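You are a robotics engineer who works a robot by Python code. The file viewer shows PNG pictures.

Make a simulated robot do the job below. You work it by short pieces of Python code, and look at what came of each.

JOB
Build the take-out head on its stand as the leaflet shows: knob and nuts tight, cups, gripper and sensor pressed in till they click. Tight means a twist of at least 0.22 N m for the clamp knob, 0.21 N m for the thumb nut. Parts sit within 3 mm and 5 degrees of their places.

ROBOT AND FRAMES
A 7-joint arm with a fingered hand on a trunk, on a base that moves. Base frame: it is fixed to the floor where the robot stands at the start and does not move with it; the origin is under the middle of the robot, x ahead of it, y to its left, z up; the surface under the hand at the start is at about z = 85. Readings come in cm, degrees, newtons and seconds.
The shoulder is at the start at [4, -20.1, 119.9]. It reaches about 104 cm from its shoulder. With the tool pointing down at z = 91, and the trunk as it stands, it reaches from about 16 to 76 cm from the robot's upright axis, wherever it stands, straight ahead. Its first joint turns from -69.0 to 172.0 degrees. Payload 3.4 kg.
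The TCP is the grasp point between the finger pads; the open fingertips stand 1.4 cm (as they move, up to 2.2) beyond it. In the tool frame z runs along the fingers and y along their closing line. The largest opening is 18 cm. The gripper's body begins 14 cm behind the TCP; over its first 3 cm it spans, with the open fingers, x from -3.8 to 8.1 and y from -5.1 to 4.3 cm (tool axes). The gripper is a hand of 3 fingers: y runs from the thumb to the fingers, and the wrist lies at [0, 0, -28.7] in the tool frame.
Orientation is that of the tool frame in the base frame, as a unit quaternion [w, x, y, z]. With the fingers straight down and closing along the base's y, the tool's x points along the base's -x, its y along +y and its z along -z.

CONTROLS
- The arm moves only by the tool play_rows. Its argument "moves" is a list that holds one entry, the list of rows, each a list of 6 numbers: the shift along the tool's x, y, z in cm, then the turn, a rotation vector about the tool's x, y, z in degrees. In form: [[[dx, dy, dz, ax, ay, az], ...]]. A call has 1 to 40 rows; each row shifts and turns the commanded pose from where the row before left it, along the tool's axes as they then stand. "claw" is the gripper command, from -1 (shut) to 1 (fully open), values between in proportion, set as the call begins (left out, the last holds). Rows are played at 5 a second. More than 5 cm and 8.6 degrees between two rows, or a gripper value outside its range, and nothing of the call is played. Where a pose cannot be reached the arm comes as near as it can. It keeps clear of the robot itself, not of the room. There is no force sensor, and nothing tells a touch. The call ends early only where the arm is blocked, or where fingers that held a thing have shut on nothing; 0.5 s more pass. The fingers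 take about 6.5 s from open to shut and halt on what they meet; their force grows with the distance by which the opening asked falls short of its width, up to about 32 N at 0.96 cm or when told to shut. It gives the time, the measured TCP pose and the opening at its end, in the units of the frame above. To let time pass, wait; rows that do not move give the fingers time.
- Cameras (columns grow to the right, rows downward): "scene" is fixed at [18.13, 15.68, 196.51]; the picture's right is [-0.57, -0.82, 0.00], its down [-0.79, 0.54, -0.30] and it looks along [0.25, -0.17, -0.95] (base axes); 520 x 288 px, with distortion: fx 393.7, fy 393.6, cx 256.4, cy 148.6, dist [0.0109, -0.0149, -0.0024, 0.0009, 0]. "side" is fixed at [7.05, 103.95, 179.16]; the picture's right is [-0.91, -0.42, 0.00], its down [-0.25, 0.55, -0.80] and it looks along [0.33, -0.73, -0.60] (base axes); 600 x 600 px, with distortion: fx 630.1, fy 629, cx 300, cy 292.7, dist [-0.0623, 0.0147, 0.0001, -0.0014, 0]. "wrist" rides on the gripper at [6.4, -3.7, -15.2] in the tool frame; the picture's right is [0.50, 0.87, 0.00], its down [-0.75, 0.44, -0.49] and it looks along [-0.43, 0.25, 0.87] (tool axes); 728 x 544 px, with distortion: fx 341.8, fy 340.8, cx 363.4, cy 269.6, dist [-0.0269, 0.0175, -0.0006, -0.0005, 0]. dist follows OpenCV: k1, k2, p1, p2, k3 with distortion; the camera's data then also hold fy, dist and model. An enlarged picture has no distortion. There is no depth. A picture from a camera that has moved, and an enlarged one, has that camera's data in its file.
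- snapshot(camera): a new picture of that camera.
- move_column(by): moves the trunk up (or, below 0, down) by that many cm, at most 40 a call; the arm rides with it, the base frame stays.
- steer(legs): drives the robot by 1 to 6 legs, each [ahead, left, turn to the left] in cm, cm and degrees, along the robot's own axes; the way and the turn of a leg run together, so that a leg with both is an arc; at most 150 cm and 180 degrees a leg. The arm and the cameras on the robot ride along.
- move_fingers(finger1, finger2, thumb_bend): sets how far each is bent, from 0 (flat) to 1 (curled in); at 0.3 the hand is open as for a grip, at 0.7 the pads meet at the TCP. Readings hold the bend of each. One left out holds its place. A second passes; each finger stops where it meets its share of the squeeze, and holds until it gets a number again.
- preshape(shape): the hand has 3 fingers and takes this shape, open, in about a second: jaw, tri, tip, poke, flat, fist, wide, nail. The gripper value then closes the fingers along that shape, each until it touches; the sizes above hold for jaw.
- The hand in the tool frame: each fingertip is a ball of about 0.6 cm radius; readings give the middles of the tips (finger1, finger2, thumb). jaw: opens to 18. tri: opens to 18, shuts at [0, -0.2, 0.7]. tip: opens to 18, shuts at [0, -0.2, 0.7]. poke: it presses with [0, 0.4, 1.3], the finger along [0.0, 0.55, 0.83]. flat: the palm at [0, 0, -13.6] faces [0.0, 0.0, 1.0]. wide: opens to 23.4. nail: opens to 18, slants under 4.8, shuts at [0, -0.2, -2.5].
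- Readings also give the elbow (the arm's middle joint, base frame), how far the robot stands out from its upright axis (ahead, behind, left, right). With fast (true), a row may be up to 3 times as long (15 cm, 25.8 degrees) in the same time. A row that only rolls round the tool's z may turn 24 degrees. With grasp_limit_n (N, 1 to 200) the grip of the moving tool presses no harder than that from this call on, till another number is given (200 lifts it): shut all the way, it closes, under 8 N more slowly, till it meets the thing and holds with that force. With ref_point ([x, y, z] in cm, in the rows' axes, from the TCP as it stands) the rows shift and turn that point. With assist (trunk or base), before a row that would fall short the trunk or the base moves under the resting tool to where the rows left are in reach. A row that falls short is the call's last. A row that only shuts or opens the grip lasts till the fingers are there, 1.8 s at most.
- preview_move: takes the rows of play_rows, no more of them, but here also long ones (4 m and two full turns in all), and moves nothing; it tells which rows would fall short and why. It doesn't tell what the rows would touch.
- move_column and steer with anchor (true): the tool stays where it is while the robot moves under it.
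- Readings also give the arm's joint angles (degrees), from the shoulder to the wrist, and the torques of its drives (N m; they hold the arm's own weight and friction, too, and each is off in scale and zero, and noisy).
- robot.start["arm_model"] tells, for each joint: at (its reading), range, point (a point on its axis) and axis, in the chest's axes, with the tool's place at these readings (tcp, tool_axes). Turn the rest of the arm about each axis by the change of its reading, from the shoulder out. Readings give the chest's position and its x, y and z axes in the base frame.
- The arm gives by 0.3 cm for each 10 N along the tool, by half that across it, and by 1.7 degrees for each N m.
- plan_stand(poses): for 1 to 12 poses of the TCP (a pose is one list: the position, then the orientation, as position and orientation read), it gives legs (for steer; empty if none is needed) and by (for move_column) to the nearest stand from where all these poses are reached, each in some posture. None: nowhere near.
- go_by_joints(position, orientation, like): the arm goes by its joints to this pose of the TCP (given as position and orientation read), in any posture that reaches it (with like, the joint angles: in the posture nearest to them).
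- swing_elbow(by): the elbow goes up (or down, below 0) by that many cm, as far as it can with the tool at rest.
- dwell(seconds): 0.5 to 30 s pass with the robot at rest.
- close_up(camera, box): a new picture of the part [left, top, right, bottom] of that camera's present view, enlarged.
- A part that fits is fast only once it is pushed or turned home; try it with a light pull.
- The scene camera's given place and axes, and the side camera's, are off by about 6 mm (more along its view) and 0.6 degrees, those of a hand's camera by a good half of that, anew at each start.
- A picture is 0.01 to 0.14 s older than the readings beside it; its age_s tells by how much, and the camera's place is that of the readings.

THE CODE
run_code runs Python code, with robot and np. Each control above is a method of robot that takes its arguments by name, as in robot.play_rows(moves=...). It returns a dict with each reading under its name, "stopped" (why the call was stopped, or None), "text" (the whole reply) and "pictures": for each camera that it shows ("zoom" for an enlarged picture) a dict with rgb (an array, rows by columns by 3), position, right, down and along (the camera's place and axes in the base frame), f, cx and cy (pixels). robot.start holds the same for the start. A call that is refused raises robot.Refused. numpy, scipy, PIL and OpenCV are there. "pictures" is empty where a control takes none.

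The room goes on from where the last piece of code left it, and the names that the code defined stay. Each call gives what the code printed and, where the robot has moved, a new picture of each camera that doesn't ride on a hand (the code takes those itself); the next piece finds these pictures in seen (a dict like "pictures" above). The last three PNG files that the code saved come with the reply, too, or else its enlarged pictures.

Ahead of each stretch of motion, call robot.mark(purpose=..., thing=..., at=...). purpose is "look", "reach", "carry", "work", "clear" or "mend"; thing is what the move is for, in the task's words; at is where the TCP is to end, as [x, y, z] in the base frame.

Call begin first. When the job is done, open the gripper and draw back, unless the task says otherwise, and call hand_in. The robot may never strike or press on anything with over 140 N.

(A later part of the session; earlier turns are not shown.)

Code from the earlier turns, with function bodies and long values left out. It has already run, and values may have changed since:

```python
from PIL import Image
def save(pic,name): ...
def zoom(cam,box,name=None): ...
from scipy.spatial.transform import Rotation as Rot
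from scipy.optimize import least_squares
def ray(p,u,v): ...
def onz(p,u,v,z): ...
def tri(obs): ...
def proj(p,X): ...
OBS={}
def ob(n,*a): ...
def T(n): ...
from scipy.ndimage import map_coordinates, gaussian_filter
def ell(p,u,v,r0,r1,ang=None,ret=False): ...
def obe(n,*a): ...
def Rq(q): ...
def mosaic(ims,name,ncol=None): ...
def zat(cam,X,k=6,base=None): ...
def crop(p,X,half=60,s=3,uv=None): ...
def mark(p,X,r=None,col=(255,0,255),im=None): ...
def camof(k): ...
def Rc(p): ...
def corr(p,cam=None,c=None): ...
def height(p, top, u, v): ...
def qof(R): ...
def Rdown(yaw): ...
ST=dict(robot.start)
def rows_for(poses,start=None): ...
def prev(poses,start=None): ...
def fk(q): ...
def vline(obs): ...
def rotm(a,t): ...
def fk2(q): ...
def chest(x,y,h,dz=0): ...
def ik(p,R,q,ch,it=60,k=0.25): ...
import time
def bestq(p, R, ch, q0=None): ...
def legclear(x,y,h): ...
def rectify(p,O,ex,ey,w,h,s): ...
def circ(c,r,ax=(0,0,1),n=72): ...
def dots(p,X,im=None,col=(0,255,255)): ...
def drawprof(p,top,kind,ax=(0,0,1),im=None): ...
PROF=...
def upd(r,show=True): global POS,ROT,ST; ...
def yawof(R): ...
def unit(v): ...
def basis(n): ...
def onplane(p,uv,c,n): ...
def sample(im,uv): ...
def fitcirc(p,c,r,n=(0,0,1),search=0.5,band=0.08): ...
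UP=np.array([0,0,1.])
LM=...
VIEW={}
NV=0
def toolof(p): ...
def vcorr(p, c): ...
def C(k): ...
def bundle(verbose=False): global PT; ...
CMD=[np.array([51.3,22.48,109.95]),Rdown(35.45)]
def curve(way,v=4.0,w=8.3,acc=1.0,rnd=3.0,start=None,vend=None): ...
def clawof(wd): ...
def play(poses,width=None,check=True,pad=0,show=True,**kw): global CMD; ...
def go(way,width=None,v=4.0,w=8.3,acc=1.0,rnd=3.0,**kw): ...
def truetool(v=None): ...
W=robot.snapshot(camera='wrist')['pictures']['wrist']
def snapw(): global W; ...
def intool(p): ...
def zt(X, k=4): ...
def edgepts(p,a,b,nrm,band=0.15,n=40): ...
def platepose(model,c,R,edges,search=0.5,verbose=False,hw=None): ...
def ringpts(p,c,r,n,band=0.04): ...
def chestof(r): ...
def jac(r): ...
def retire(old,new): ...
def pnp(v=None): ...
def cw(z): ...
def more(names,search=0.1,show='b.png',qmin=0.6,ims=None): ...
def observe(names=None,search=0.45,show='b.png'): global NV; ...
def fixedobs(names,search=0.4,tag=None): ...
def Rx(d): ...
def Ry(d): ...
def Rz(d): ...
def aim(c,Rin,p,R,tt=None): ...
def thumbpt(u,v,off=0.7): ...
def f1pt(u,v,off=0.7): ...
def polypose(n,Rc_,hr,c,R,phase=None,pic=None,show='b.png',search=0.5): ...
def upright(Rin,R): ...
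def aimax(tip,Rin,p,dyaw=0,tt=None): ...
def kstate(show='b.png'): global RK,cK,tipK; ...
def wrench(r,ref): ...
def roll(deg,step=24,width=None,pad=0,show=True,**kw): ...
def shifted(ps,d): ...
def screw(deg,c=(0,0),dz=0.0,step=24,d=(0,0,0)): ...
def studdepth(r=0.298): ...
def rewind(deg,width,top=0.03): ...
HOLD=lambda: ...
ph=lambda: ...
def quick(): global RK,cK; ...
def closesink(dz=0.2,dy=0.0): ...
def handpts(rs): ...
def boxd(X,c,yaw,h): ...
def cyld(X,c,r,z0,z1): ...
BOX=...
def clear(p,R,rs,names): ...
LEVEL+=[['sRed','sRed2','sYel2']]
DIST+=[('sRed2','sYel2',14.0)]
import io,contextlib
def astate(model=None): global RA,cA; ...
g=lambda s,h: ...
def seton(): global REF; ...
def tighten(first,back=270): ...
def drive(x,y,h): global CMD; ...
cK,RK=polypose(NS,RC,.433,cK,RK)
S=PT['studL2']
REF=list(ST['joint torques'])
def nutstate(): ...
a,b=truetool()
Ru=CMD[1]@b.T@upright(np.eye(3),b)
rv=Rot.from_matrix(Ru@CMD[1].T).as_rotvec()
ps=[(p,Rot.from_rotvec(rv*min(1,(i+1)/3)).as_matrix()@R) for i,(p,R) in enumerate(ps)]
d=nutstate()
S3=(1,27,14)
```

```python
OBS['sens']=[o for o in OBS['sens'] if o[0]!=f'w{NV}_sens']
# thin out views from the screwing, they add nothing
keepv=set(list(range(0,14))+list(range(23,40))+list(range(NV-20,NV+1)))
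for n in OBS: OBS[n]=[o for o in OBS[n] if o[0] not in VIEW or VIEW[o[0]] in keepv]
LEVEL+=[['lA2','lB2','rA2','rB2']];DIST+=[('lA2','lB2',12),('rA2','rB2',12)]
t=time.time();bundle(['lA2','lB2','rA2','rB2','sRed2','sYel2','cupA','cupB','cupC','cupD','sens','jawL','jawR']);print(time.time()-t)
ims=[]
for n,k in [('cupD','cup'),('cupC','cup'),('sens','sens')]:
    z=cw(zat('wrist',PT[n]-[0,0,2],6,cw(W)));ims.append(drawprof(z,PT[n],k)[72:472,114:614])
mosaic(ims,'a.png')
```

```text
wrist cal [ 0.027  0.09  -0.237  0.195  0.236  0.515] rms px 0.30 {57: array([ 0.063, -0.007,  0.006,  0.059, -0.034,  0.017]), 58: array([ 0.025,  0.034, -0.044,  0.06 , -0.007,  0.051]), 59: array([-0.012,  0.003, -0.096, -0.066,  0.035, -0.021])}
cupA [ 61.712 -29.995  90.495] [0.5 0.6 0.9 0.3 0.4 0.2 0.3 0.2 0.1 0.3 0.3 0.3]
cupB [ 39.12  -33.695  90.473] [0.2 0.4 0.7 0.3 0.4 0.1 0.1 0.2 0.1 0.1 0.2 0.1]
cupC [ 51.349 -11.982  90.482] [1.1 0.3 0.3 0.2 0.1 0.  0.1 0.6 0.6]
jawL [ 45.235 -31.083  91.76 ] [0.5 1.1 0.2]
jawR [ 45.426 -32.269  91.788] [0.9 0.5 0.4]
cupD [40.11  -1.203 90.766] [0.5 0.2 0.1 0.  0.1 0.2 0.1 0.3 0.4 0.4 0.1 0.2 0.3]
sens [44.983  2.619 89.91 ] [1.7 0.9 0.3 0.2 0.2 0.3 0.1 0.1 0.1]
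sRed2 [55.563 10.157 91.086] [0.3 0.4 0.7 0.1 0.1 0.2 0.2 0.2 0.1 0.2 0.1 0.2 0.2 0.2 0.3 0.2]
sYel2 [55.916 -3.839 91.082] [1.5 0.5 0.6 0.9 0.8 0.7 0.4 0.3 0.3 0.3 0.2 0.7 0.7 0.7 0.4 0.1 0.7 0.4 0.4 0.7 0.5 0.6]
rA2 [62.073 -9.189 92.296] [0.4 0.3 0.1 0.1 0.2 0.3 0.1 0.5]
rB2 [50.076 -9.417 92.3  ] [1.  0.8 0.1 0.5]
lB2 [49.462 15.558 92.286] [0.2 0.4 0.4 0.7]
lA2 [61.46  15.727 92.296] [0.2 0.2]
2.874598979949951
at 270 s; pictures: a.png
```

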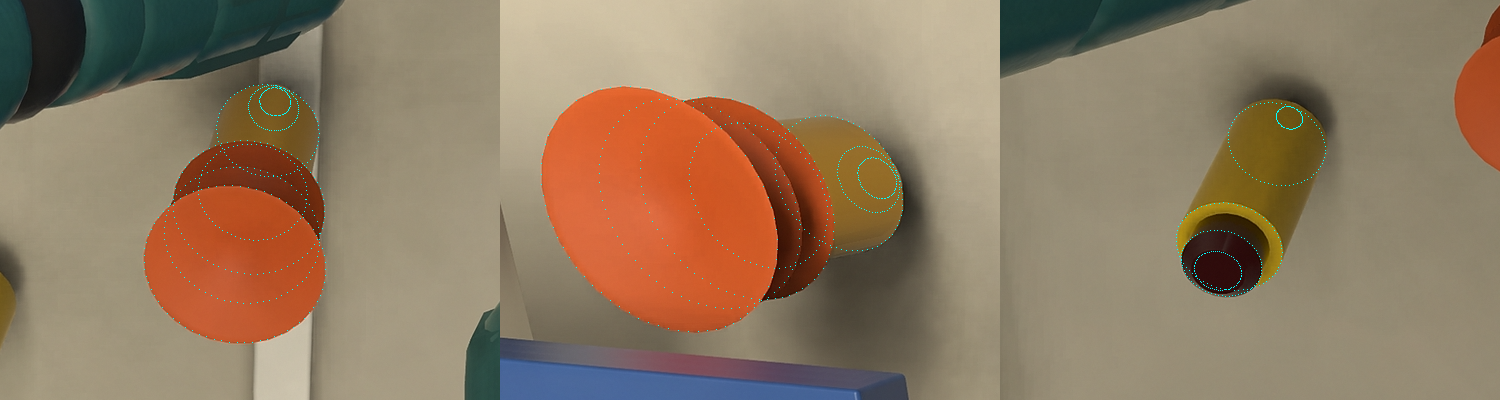

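```python
ARCS={'cup':[(0,1.25,0,180),(0.87,1.1,0,50),(1.7,1.1,0,65),(4.3,.8,0,45)],
      'sens':[(0.65,.8,0,110),(0.2,.6,180,70),(0,.4,0,180),(3.75,.8,0,45)],
      'grip':[(1.7,1.1,180,85),(1.7,1.1,0,60),(5.6,1.1,0,45)]}
def pinpose(kind,c,ax,pic=None,show='b.png',search=0.5,bands=(0.16,0.1,0.05,0.03),verbose=True,fixax=False):
    z=pic or zt(c+ax*1.8,4.5);im=gaussian_filter(z['rgb'].astype(float),(0.7,0.7,0));ax=unit(ax);oc=z['position']
    h0,r0=ARCS[kind][0][:2]
    if search: c=fitcirc(z,c+ax*h0,r0,-ax,search)[0]-ax*h0
    for band in bands:
        v=oc-c;e1=unit(v-ax*(v@ax));e2=np.cross(ax,e1);D=[];Hh=[];Rr=[];UV=[]
        for h,r,a0,da in ARCS[kind]:
            A=np.radians(a0+np.linspace(-da,da,max(24,da//3)));Dd=np.outer(np.cos(A),e1)+np.outer(np.sin(A),e2);bd=band*(0.6 if 0<h<2 and band>0.06 else 1)
            rr=np.linspace(r-bd,r+bd,61);uv=proj(z,(c+ax*h+Dd[:,None]*rr[None,:,None]).reshape(-1,3));s=sample(im,uv).reshape(len(A),61,3)
            s=np.concatenate([s,2*(s[...,:1]-s[...,2:])],2)
            g=np.linalg.norm(gaussian_filter(np.gradient(s,axis=1),(0,2,0)),axis=2);k=g.argmax(1);ok=(k>1)&(k<59)
            for u in uv.reshape(len(A),61,2)[np.arange(len(A)),k][ok]: D.append(ray(z,*u)[1]);Hh.append(h);Rr.append(r)
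        D=np.array(D);Hh=np.array(Hh);Rr=np.array(Rr)
        def f(x):
            n=unit(ax+x[3]*e1+x[4]*e2);o=c+x[:3]+np.outer(Hh,n);X=oc+D*(((o-oc)@n)/(D@n))[:,None]
            return np.r_[np.linalg.norm(X-o,axis=1)-Rr,x[3:]*(30 if fixax else 0)]
        s=least_squares(f,np.zeros(5),loss='cauchy',f_scale=band/5);c=c+s.x[:3];ax=unit(ax+s.x[3]*e1+s.x[4]*e2)
    fu=s.fun[:-2]
    if verbose: print(kind,'top',c,'axis',np.degrees(ax[:2]),[(h,round(float(np.median(fu[Hh==h])),3),int((np.abs(fu[Hh==h])<.015).sum())) for h in sorted(set(Hh.tolist()))])
    if show: Image.fromarray(drawprof(z,c,kind,-ax)).save(show)
    return c,ax
def axR(ax): return Rot.from_rotvec(np.cross(UP,ax)).as_matrix()
def qobs():
    with contextlib.redirect_stdout(io.StringIO()): observe(show=None)
    a,b=truetool();r=pnp()[1];print('true-cmd',a-CMD[0],'lm',len(r),'max',max([e for _,e in r]+[0]));return a,b
TD=PT['cupD']
go([(TD+[0,-0.5,6.5],Rdown(68)),(TD+[0,-0.15,2.8],Rdown(68))],v=2.5,acc=0.6,rnd=1.5)
a,b=qobs();print(b.T@(TD-a),np.degrees((b.T@-UP)[:2]));cC,aC=pinpose('cup',b.T@(TD-a),b.T@-UP);save(W,'a.png')
```

```text
t 272.6 pos [40.17 -1.35 93.59] yaw 68.08 zax [-0.006 -0.006 -1.   ] w 3.88 stop None 
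   q [-46.7, 83.4, 57.3, 128.8, -89.3, 98.4, 69.6] tau [7.46, 10.6, 8.02, 1.2, 0.92, 0.16, -0.12] 
   tips [[2.19, 1.27, 0.75], [-2.17, 1.33, 0.7], [-0.06, -2.52, 0.74]] [0.62, 0.61, 0.62]
   read-cmd [0.06  0.003 0.024] [-0.351  0.316  0.079]
true-cmd [ 0.05   0.093 -0.039] lm 7 max 1.0
[-0.053  0.059  2.761] [-0.382 -0.176]
cup top [-0.047  0.048  2.738] axis [-0.473 -0.2  ] [(0.0, -0.001, 59), (0.87, 0.008, 19), (1.7, -0.002, 24), (4.3, 0.0, 24)]
at 273 s; pictures: scene, side, b.png, a.png
```

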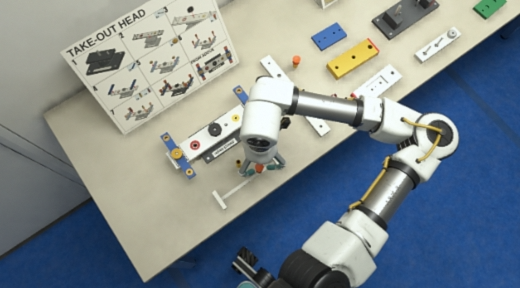

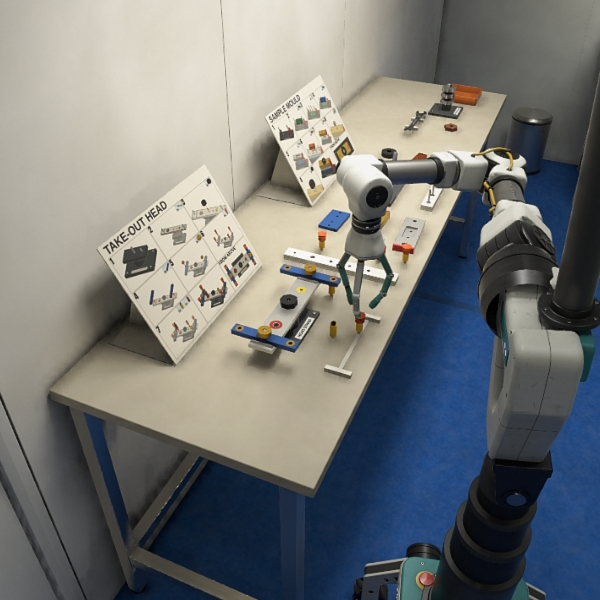

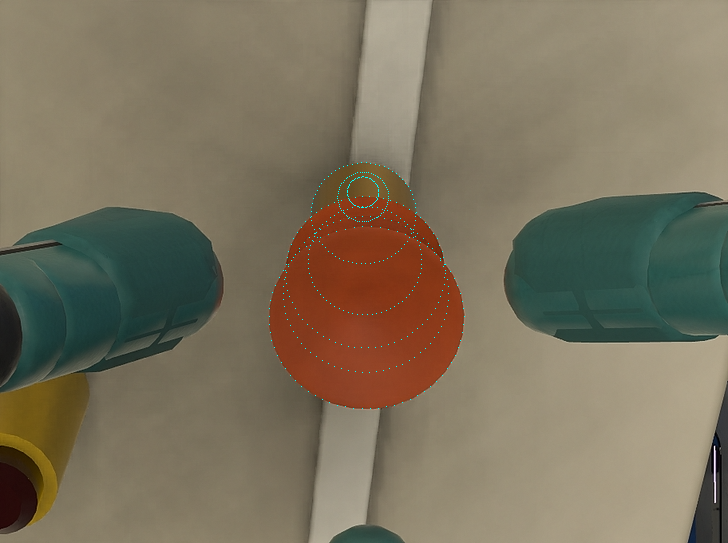

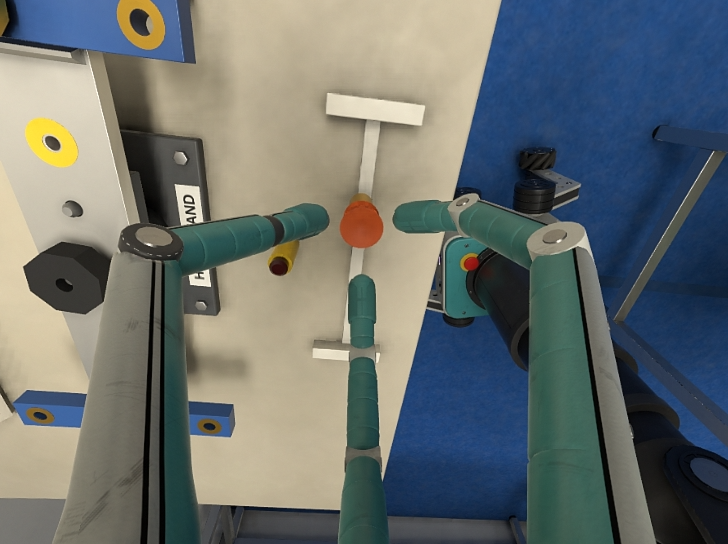

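```python
GC=np.array([0.04,0.03,0.7])
def descend(kind,h,tol=0.07):
    global cC,aC
    a,b=truetool();Rt=upright(np.eye(3),b);tp,tR=aim(GC,np.eye(3),a+b@(cC+aC*h),Rt)
    m=(CMD[0]-tp)[2];go([(tp+[0,0,m-1.0],tR),(tp,tR)],v=1.3,acc=0.4,rnd=0.4,show=False)
    a,b=qobs();cC,aC=pinpose(kind,GC-[0,0,h],b.T@-UP);e=cC+aC*h-GC;print('off',e)
    if np.hypot(*e[:2])>tol:
        play([(CMD[0]+CMD[1]@(e*[1,1,.5]),CMD[1])],show=False);a,b=qobs();cC,aC=pinpose(kind,GC-[0,0,h],b.T@-UP);e=cC+aC*h-GC;print('off',e)
    return e
e=descend('cup',3.0);assert np.hypot(*e[:2])<0.1
play(HOLD(),0,pad=1,grasp_limit_n=14);LM.pop('cupD')
snapw();cC,aC=pinpose('cup',cC,aC);save(zat('side',TD-[0,0,2],6),'a.png')
```

```text
true-cmd [-0.041 -0.032  0.053] lm 3 max 0.4
cup top [-0.093 -0.014 -2.207] axis [-0.153  0.302] [(0.0, -0.001, 60), (0.87, 0.01, 21), (1.7, -0.002, 24), (4.3, -0.0, 24)]
off [-0.141 -0.028  0.093]
true-cmd [-0.087 -0.065 -0.008] lm 3 max 0.5
cup top [ 0.012 -0.022 -2.332] axis [-0.123  0.325] [(0.0, -0.001, 60), (0.87, 0.009, 23), (1.7, -0.003, 24), (4.3, 0.0, 24)]
off [-0.035 -0.035 -0.032]
t 276.7 pos [40.12 -1.28 88.48] yaw 68.56 zax [ 0.006 -0.001 -1.   ] w 1.26 stop None 
   q [-45.7, 81.8, 48.6, 129.4, -95.5, 92.5, 68.6] tau [6.32, 10.86, 7.93, 2.06, 0.89, 0.09, -0.1] 
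   tips [[1.17, 0.77, 0.71], [-1.03, 0.62, 0.63], [0.04, -0.76, 0.63]] [0.67, 0.68, 0.68]
   read-cmd [-0.073 -0.126 -0.002] [-0.352 -0.013  0.556]
cup top [ 0.608  0.036 -2.535] axis [-1.55   1.123] [(0.0, -0.002, 28), (0.87, -0.004, 9), (1.7, -0.007, 11), (4.3, -0.009, 12)]
at 277 s; pictures: scene, side, b.png, a.png
```

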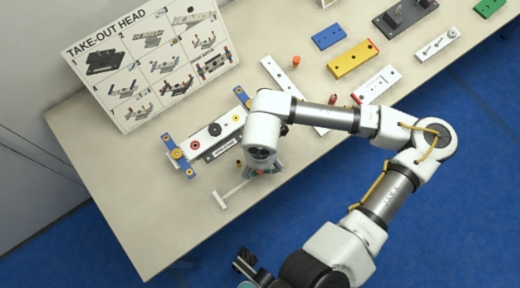

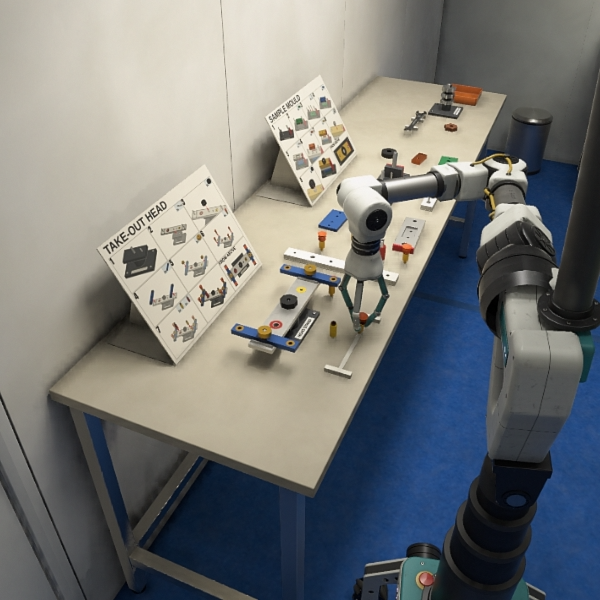

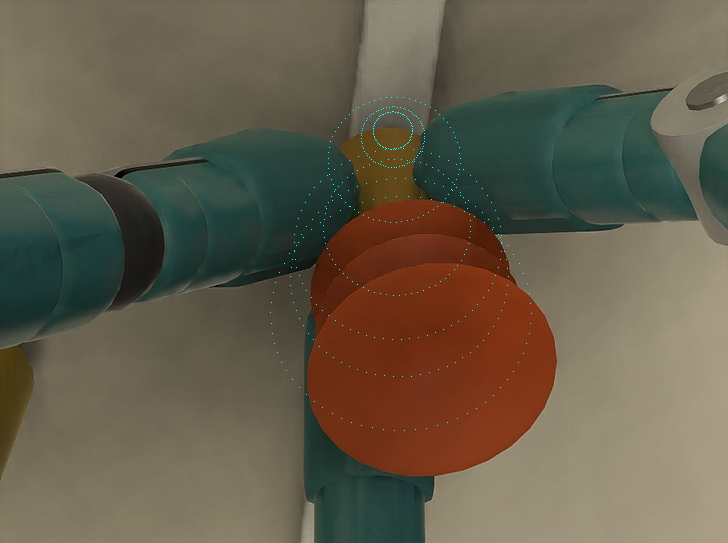

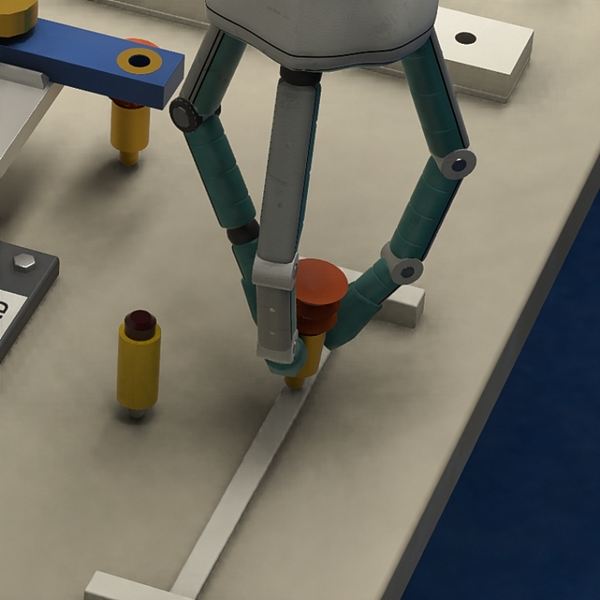

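```python
def heldpose(kind,h,show='b.png',c0=None):
    global cC,aC
    snapw();g=np.mean(ST['fingertips'],0);z=zt(np.array([0,0,0.7-h*0.45]),4)
    h0,r0=ARCS[kind][0][:2]
    c=np.array([0,0,0.62-h+h0]) if c0 is None else c0;ax=UP
    for sr in (1.2,0.35,0.15):
        c=fitcirc(z,c,r0,-ax,sr,0.1)[0];ax=unit(g-c)
    cC,aC=pinpose(kind,c-ax*h0,ax,z,show,0,bands=(0.25,0.2,0.16,0.1,0.05,0.03))
heldpose('cup',3.0)
print([((np.array(t)-cC)@aC).round(2) for t in ST['fingertips']],[np.linalg.norm(np.cross(np.array(t)-cC,aC)).round(2) for t in ST['fingertips']],cC+aC*5.4)
```

```text
cup top [ 0.144  0.671 -2.368] axis [-0.9   -5.864] [(0.0, -0.001, 59), (0.87, 0.011, 18), (1.7, -0.002, 24), (4.3, 0.0, 22)]
[np.float64(3.04), np.float64(3.01), np.float64(3.13)] [np.float64(1.15), np.float64(1.16), np.float64(1.12)] [0.059 0.118 3.003]
at 277 s; pictures: b.png
```

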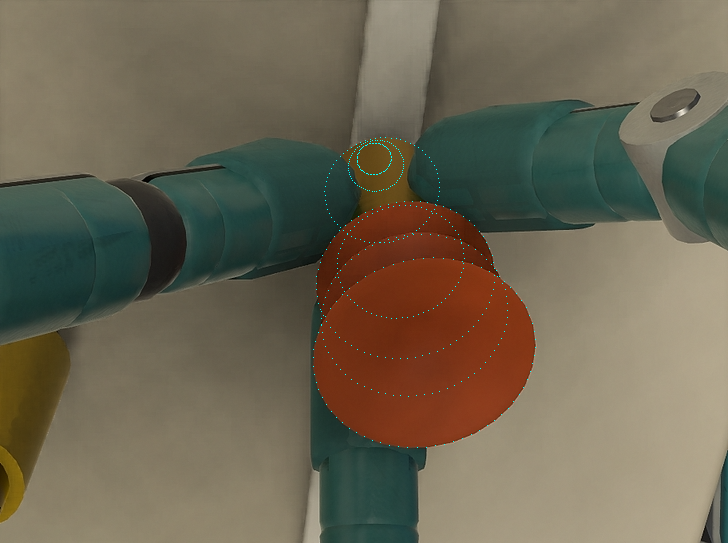

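```python
LEN={'cup':5.4,'sens':4.8,'grip':6.65}
def pstate(show='b.png'):
    global tipC
    a,b=qobs();heldpose(KIND,HG,show,cC+aC*ARCS[KIND][0][0]);tipC=cC+aC*LEN[KIND];e=a+b@tipC-S
    print('   tip-socket',e,'tilt',np.degrees((b@aC)[:2]),'w',ST['width']);return e
KIND,HG='cup',3.0;S=PT['lB2'].copy();tipC=cC+aC*5.4
robot.mark(purpose='carry',thing='cup',at=list(map(float,S+[0,0,2])))
tp,tR=aimax(tipC,axR(unit(aC+UP*0.5)),S+[0,0,1.2])
go([(CMD[0]+[0,0,10],CMD[1]),(tp+[-0.5,-1,2.2],tR),(tp,tR)],v=3,acc=0.6,rnd=2.2)
pstate();save(W,'a.png')
```

```text
t 280.8 pos [49.62 15.6  96.33] yaw 68.28 zax [-0.067  0.017 -0.998] w 1.12 stop None 
   q [-49.6, 123.9, 50.6, 110.4, -70.4, 77.6, 80.4] tau [17.93, 6.77, 8.3, -0.73, 0.71, 0.03, -0.05] 
   tips [[1.24, 0.81, 0.74], [-0.95, 0.69, 0.69], [0.04, -0.76, 0.63]] [0.67, 0.67, 0.69]
   read-cmd [-0.262  0.01  -0.152] [-0.352 -0.014  0.295]
true-cmd [-0.148  0.15  -0.126] lm 3 max 0.6
cup top [ 0.116  0.712 -2.358] axis [-0.501 -5.104] [(0.0, -0.001, 58), (0.87, 0.011, 23), (1.7, -0.002, 24), (4.3, -0.0, 17)]
   tip-socket [-0.175  0.255  1.074] tilt [ 1.004 -0.437] w 1.12
at 281 s; pictures: scene, side, b.png, a.png
```

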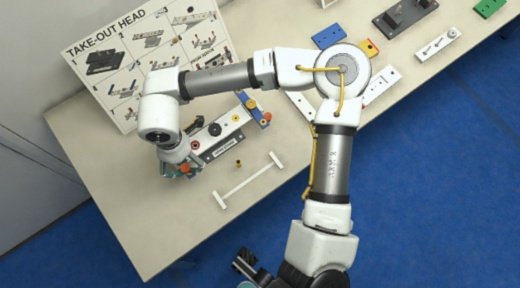

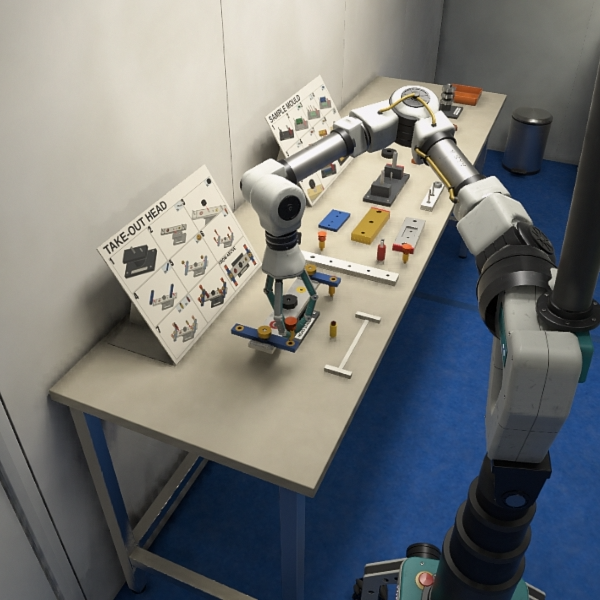

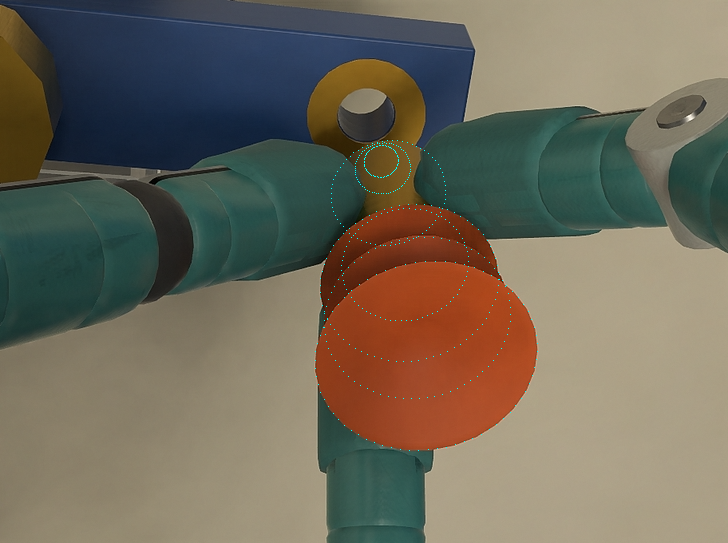

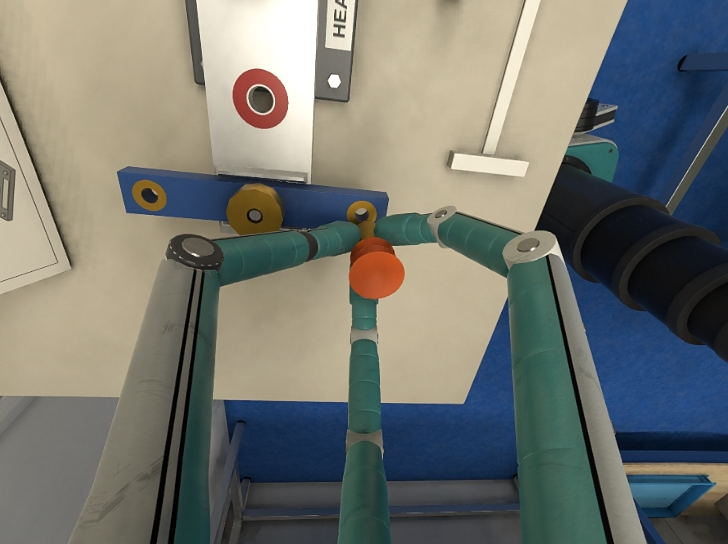

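```python
def enter(depth=0.55):
    global REF
    tp,tR=aimax(tipC,axR(aC),S+[0,0,0.22]);go([(tp+[0,0,0.4],tR),(tp,tR)],v=0.5,w=3,acc=0.25,rnd=0.2,show=False)
    e=pstate();REF=list(ST['joint torques']);assert np.hypot(*e[:2])<0.25
    d=-0.8*e*[1,1,0];z0=min(0,0.1-e[2]);n=4;dz=(-depth-e[2]-z0)/n
    play([(CMD[0]+d+[0,0,z0+dz*i],CMD[1]) for i in range(n+1)],show=False)
    e=pstate();print('F',wrench(ST,REF));return e
e=enter();save(zat('side',S+[0,0,2],6),'a.png')
```

```text
true-cmd [-0.21   0.155 -0.054] lm 2 max 0.2
cup top [ 0.136  0.763 -2.37 ] axis [-0.584 -5.776] [(0.0, -0.001, 59), (0.87, 0.01, 20), (1.7, -0.003, 23), (4.3, -0.001, 21)]
   tip-socket [-0.052  0.005  0.309] tilt [0.706 0.157] w 1.18
true-cmd [-0.156  0.104 -0.2  ] lm 2 max 0.3
cup top [ 0.206  0.68  -2.584] axis [ 1.934 -7.684] [(0.0, -0.002, 31), (0.87, -0.003, 21), (1.7, 0.023, 0), (4.3, 0.001, 24)]
   tip-socket [ 0.196 -0.441 -0.482] tilt [ 1.624 -2.927] w 1.18
F [ 0.041 -0.017 -0.12 ]
at 284 s; pictures: scene, side, b.png, a.png
```

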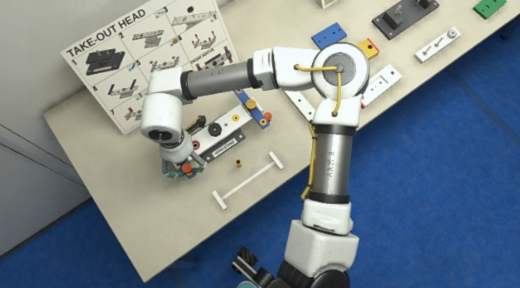

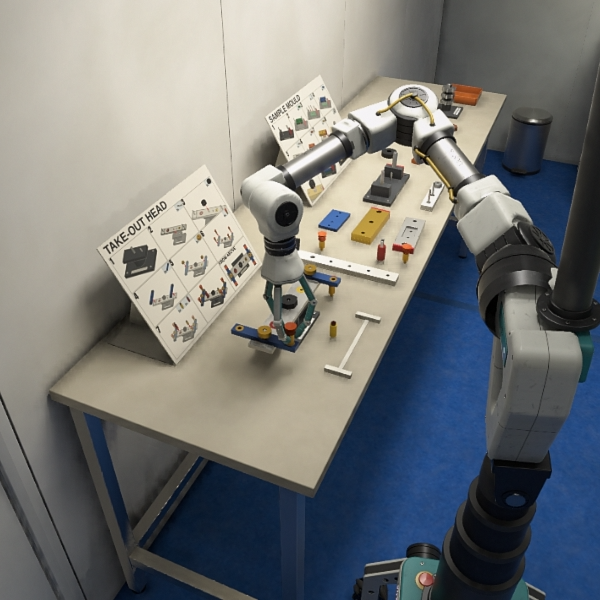

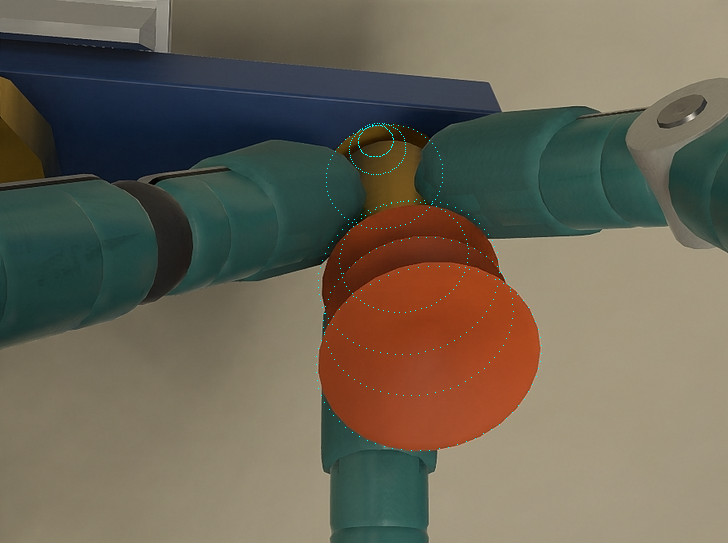

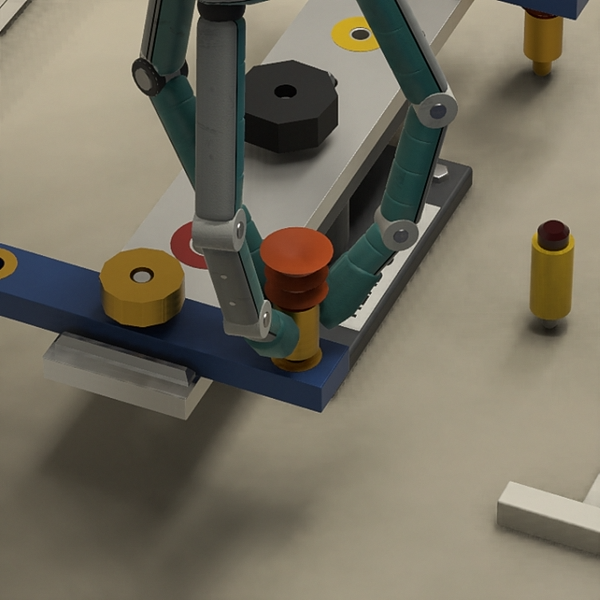

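```python
ARCS['cupin']=[(0,1.25,0,180),(0.88,1.1,0,55),(1.7,1.1,0,75)];PROF['cupin']=PROF['cup'];LEN['cupin']=5.4;ARCS['cup'][1]=(0.885,1.1,0,50)
KIND='cupin';e=pstate()
robot.mark(purpose='work',thing='cup',at=list(map(float,S+[0,0,1.8])))
for i in range(4):
    play([(CMD[0]+[0,0,-0.125*j],CMD[1]) for j in (1,2)],show=False);e=pstate();print('F',wrench(ST,REF),ST['fingertips'])
```

```text
true-cmd [-0.156  0.105 -0.201] lm 2 max 0.3
cupin top [ 0.127  0.745 -2.361] axis [-0.614 -5.611] [(0.0, -0.001, 58), (0.88, 0.009, 23), (1.7, -0.001, 25)]
   tip-socket [ 0.052 -0.041 -0.707] tilt [0.621 0.211] w 1.18
true-cmd [-0.192  0.135 -0.069] lm 2 max 0.6
cupin top [ 0.082  0.67  -2.375] axis [-0.098 -5.078] [(0.0, -0.001, 58), (0.88, 0.005, 24), (1.7, -0.001, 24)]
   tip-socket [ 0.037 -0.025 -0.818] tilt [-0.111 -0.094] w 1.22
F [ 0.18   0.428 -0.366] [[1.07, 0.74, 0.64], [-0.97, 0.77, 0.69], [0.04, -0.76, 0.63]]
true-cmd [-0.162  0.145 -0.027] lm 2 max 0.2
cupin top [ 0.082  0.589 -2.387] axis [-0.18  -3.999] [(0.0, -0.001, 58), (0.88, 0.007, 23), (1.7, -0.001, 25)]
   tip-socket [ 0.054 -0.002 -1.022] tilt [-1.014  0.347] w 1.15
F [-0.122  0.08  -0.794] [[1.07, 0.74, 0.64], [-1.01, 0.8, 0.56], [-0.08, -0.88, 0.71]]
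true-cmd [-0.187  0.137  0.046] lm 2 max 0.3
cupin top [ 0.088  0.687 -2.438] axis [-0.246 -5.088] [(0.0, -0.001, 57), (0.88, 0.008, 23), (1.7, -0.001, 25)]
   tip-socket [ 0.041 -0.013 -1.141] tilt [ 0.064 -0.02 ] w 1.21
F [ 0.698  0.183 -4.637] [[1.07, 0.74, 0.64], [-1.01, 0.8, 0.56], [0.01, -0.77, 0.64]]
true-cmd [-0.156  0.137  0.263] lm 2 max 0.3
cupin top [ 0.099  0.718 -2.469] axis [-0.238 -5.072] [(0.0, -0.001, 58), (0.88, 0.007, 23), (1.7, -0.001, 25)]
   tip-socket [ 0.041 -0.011 -1.14 ] tilt [0.061 0.02 ] w 1.22
F [ 0.965  0.991 -9.17 ] [[1.07, 0.74, 0.64], [-1.03, 0.83, 0.59], [0.01, -0.77, 0.64]]
at 287 s; pictures: scene, side, b.png
```

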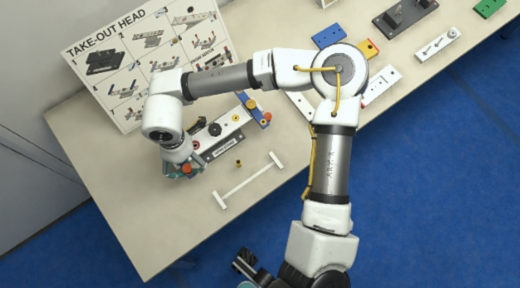

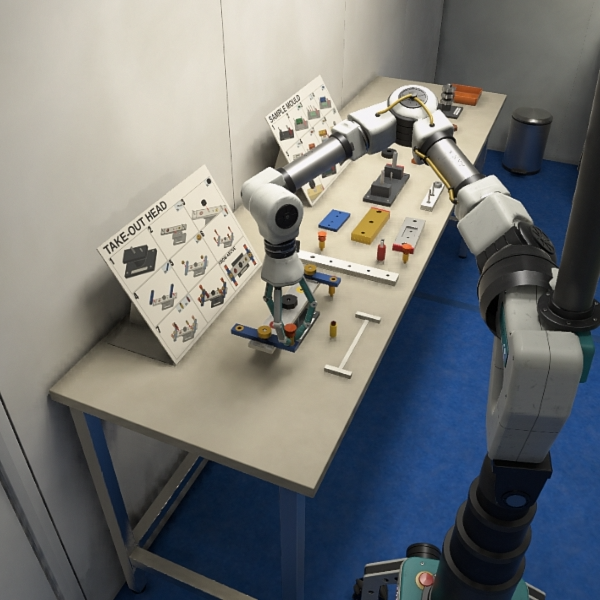

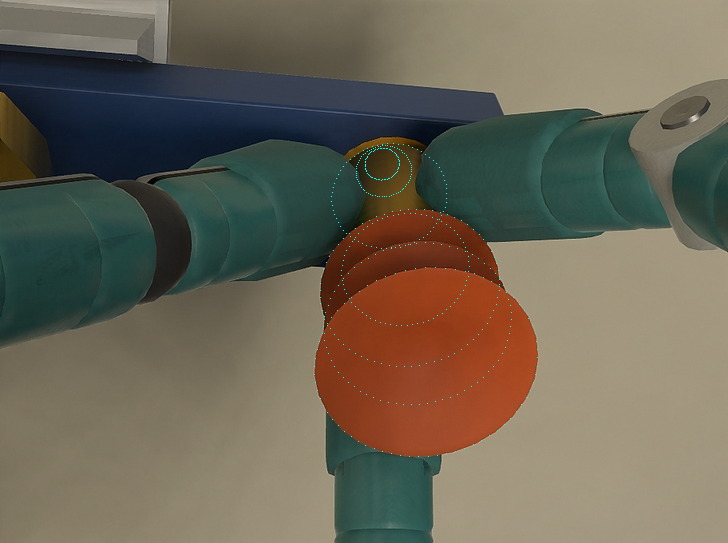

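```python
play([(CMD[0]+[0,0,0.23*j],CMD[1]) for j in (1,2,3)],show=False);e=pstate();print('F',wrench(ST,REF),ST['fingertips'])
save(zat('side',S+[0,0,2],6),'a.png')
```

```text
true-cmd [-0.162  0.111 -0.282] lm 2 max 0.3
cupin top [ 0.085  0.708 -2.328] axis [-0.298 -5.152] [(0.0, -0.001, 58), (0.88, 0.008, 23), (1.7, -0.002, 25)]
   tip-socket [ 0.041 -0.022 -1.136] tilt [0.05  0.044] w 1.22
F [ 2.089 -0.874  5.546] [[1.07, 0.74, 0.64], [-0.96, 0.87, 0.68], [0.01, -0.77, 0.64]]
at 288 s; pictures: scene, side, b.png, a.png
```

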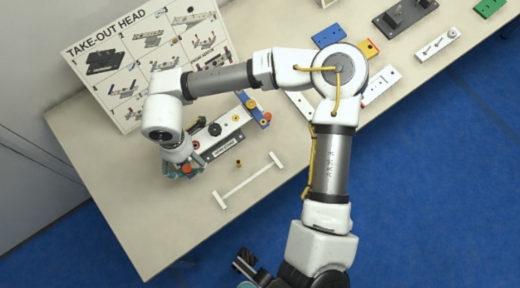

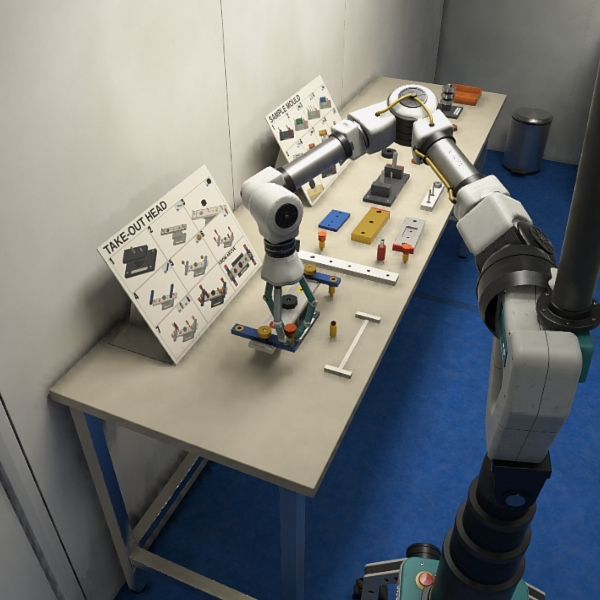

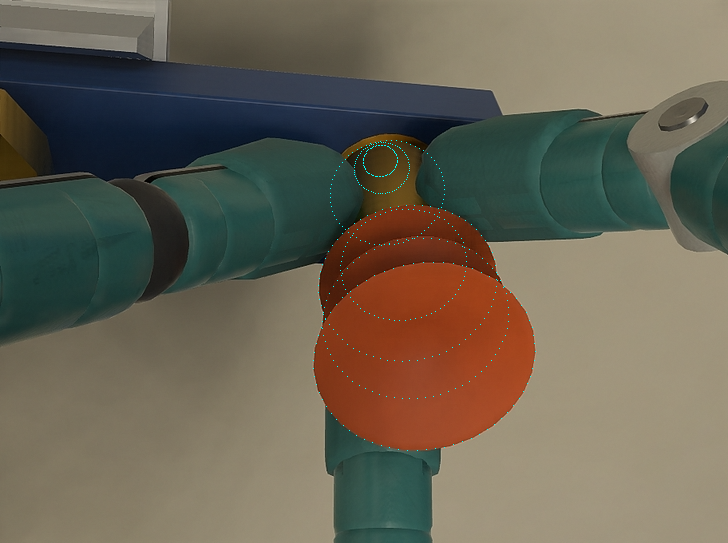

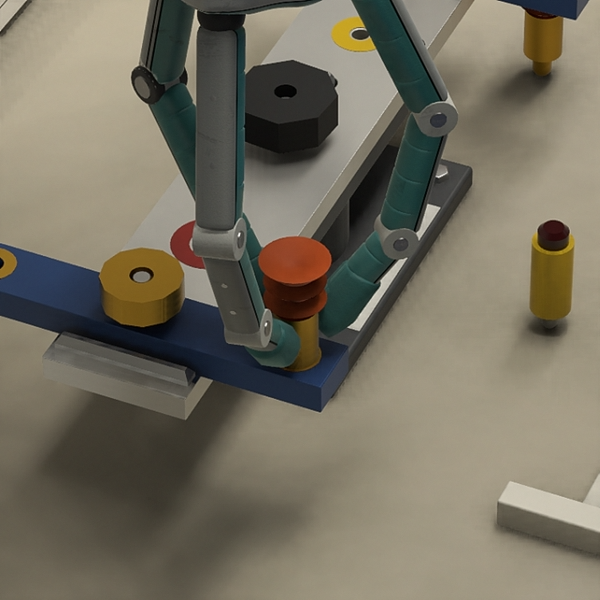

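```python
Wt=intool(W);print('loaded f1',f1pt(440,213,.65),f1pt(527,244,.75),'unloaded r=2.5',f1pt(462,202,.65),f1pt(553,237,.75))
save(W,'a.png')
BOX['armR']=((PT['rA2']+PT['rB2'])/2-[0,0,.62],1.1,np.array([7.5,1.18,.6]));BOX['armL']=((PT['lA2']+PT['lB2'])/2-[0,0,.62],.8,np.array([7.5,1.18,.6]));BOX['beam']=(np.array([55.74,3.16,90.57]),1.45,np.array([2.8,15,.5]))
def chain(az,J2):
    e=np.array([np.cos(np.radians(az)),np.sin(np.radians(az)),0]);J=[e*r+[0,0,z] for r,z in J2];return np.array([a+t*(b-a) for a,b in zip(J[:-1],J[1:]) for t in np.linspace(0,1,20)])
LD=[(1.3,.68),tuple(f1pt(440,213,.65)),tuple(f1pt(527,244,.75)),(3.2,-14)]
TCp=PT['cupC']
for h in (3.0,3.3):
  for th in (0,3,5,7):
    R=Rx(-th)@Rdown(61);p=TCp-[0,0,h]-R@[0.04,0.15,0.7]
    print(h,th,R[:,2].round(2),[round(float(min(boxd(chain(az,LD)@R.T+p,*BOX[n]).min() for n in('armR','beam'))-0.7),2) for az in(150,30,270)],
      [round(float(min(clear(p+[0,0,dz],R,r,['armR','beam','base']) for dz in np.arange(0,8,.25))),2) for r in (4.8,5.2,5.6)])
```

```text
loaded f1 [ 4.104 -2.198] [ 5.66  -7.069] unloaded r=2.5 [ 5.058 -2.248] [ 6.267 -7.293]
3.0 0 [ 0.  0. -1.] [-0.2, 2.75, 1.09] [0.37, 0.77, 1.05]
3.0 3 [ 0.   -0.05 -1.  ] [0.04, 2.61, 0.97] [0.37, 0.76, 1.04]
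3.0 5 [ 0.   -0.09 -1.  ] [0.2, 2.51, 0.89] [0.35, 0.75, 1.04]
3.0 7 [ 0.   -0.12 -0.99] [0.37, 2.41, 0.8] [0.34, 0.73, 1.03]
3.3 0 [ 0.  0. -1.] [-0.11, 2.88, 1.22] [0.37, 0.77, 1.05]
3.3 3 [ 0.   -0.05 -1.  ] [0.15, 2.73, 1.09] [0.37, 0.76, 1.04]
3.3 5 [ 0.   -0.09 -1.  ] [0.32, 2.63, 0.99] [0.35, 0.75, 0.93]
3.3 7 [ 0.   -0.12 -0.99] [0.5, 2.52, 0.9] [0.34, 0.73, 0.73]
at 288 s; pictures: a.png
```

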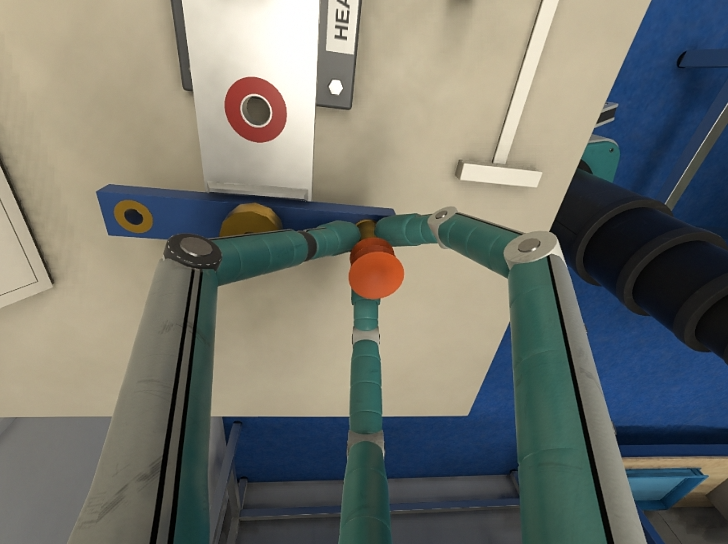

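```python
def release(thing,width=4.3):
    robot.mark(purpose='clear',thing=thing,at=list(map(float,CMD[0]+[0,0,5.5])))
    a,b=truetool();d=b@((cC+aC*HG)*[1,1,0]);d[2]=0
    play(HOLD()+curve([(CMD[0]+d+[0,0,0.6],CMD[1]),(CMD[0]+d+[0,0,5.2],CMD[1])],v=2,acc=0.6,rnd=0.4),width,show=False)
a,b=truetool();PT['cupD2']=a+b@cC;LM['cupD2']=(1.25,UP);LM.pop('lB2')
release('cup')
RCc=Rx(-7)@Rdown(61);GC=np.array([0.04,0.15,0.7]);pC=TCp-[0,0,3.25]-RCc@GC
robot.mark(purpose='reach',thing='cup',at=list(map(float,pC)))
go([(CMD[0]+[0,-3,1.2],CMD[1]),(pC+[0,0,11.5],RCc),(pC+[0,-0.1,7.2],RCc)],9.5,v=3.2,acc=0.6,rnd=2,pad=1)
a,b=qobs();print(b.T@(TCp-a));cC,aC=pinpose('cup',b.T@(TCp-a),b.T@-UP);save(W,'a.png')
```

```text
t 294.7 pos [ 51.45 -11.94  95.17] yaw 61.63 zax [-0.004 -0.123 -0.992] w 9.39 stop None 
   q [-26.1, 89.6, 37.3, 105.5, -95.0, 100.8, 56.9] tau [9.83, 16.95, 9.04, 1.02, 0.66, 0.09, -0.11] 
   tips [[4.53, 2.64, 0.77], [-4.59, 2.66, 0.76], [-0.05, -5.39, 0.76]] [0.49, 0.49, 0.49]
   read-cmd [-0.05   0.094  0.039] [-0.058  0.261  0.439]
true-cmd [-0.066  0.133 -0.045] lm 14 max 1.5
[-0.396  0.307  4.579]
cup top [-0.388  0.301  4.558] axis [-6.306  3.31 ] [(0.0, 0.001, 58), (0.885, -0.006, 10), (1.7, -0.001, 24), (4.3, 0.001, 24)]
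at 295 s; pictures: scene, side, b.png, a.png
```

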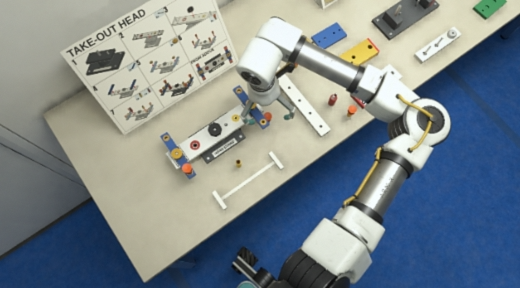

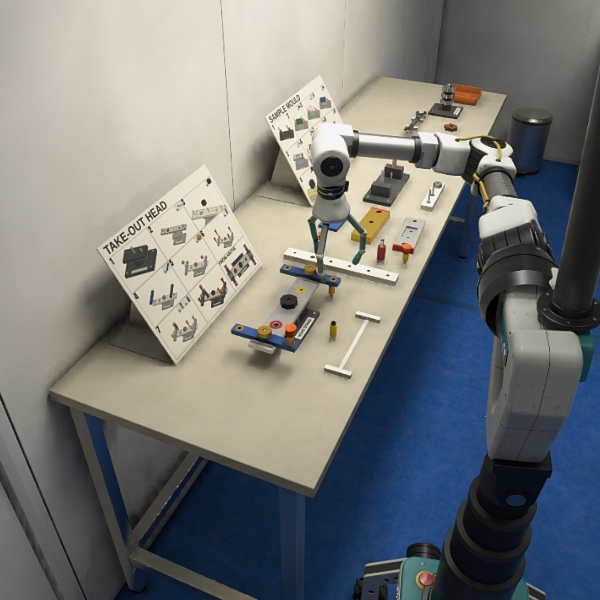

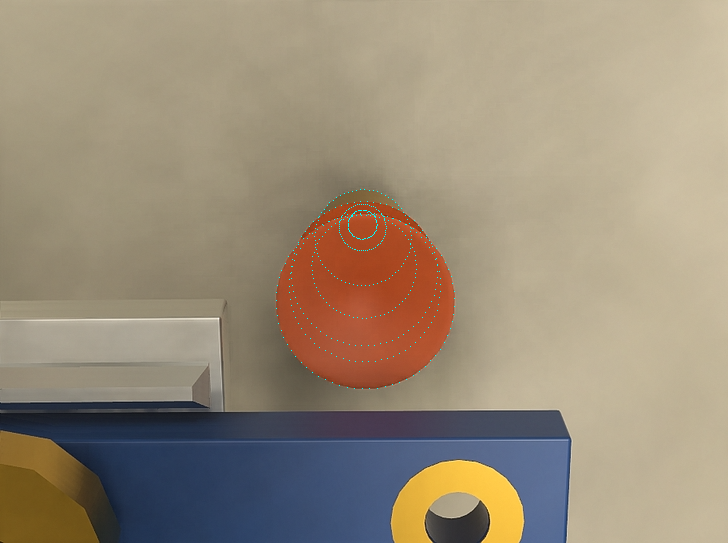

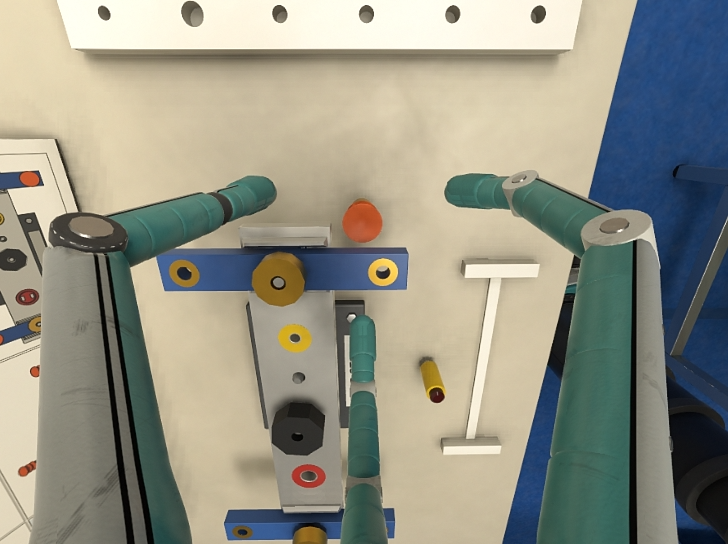

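```python
tp,tR=aim(GC,np.eye(3),TCp-[0,0,3.25],b)
ps=curve([(tp+[0,0,6],tR),(tp,tR)],v=1.3,acc=0.4,rnd=0.4);play(ps,show=False)
a,b=qobs();e=b.T@(TCp-[0,0,3.25]-a)-GC;print(e)
play([(CMD[0]+CMD[1]@e*min(1,(i+1)/4)+[0,0,1e-3*i],CMD[1]) for i in range(9)],3.7)
a,b=qobs();cC,aC=pinpose('cup',b.T@(TCp-a),b.T@-UP);print(cC+aC*3.25-GC);save(zat('side',TCp,6),'a.png')
```

```text
true-cmd [-0.058  0.162  0.04 ] lm 4 max 1.1
[ 0.019 -0.005  0.088]
t 300.0 pos [ 51.41 -12.03  87.97] yaw 61.63 zax [-0.004 -0.123 -0.992] w 3.66 stop None 
   q [-30.1, 89.3, 30.7, 105.5, -97.9, 90.7, 57.9] tau [9.57, 16.5, 9.06, 1.46, 0.71, 0.13, -0.04] 
   tips [[2.13, 1.19, 0.65], [-2.11, 1.14, 0.73], [0.03, -2.46, 0.84]] [0.62, 0.62, 0.62]
   read-cmd [-0.152  0.063  0.072] [-0.058  0.261  0.439]
true-cmd [-0.051  0.178  0.021] lm 4 max 1.0
cup top [ 0.418 -0.037 -2.547] axis [-6.336  3.32 ] [(0.0, -0.0, 57), (0.885, 0.004, 17), (1.7, -0.002, 24), (4.3, -0.0, 24)]
[ 0.019  0.002 -0.022]
at 300 s; pictures: scene, side, b.png, a.png
```

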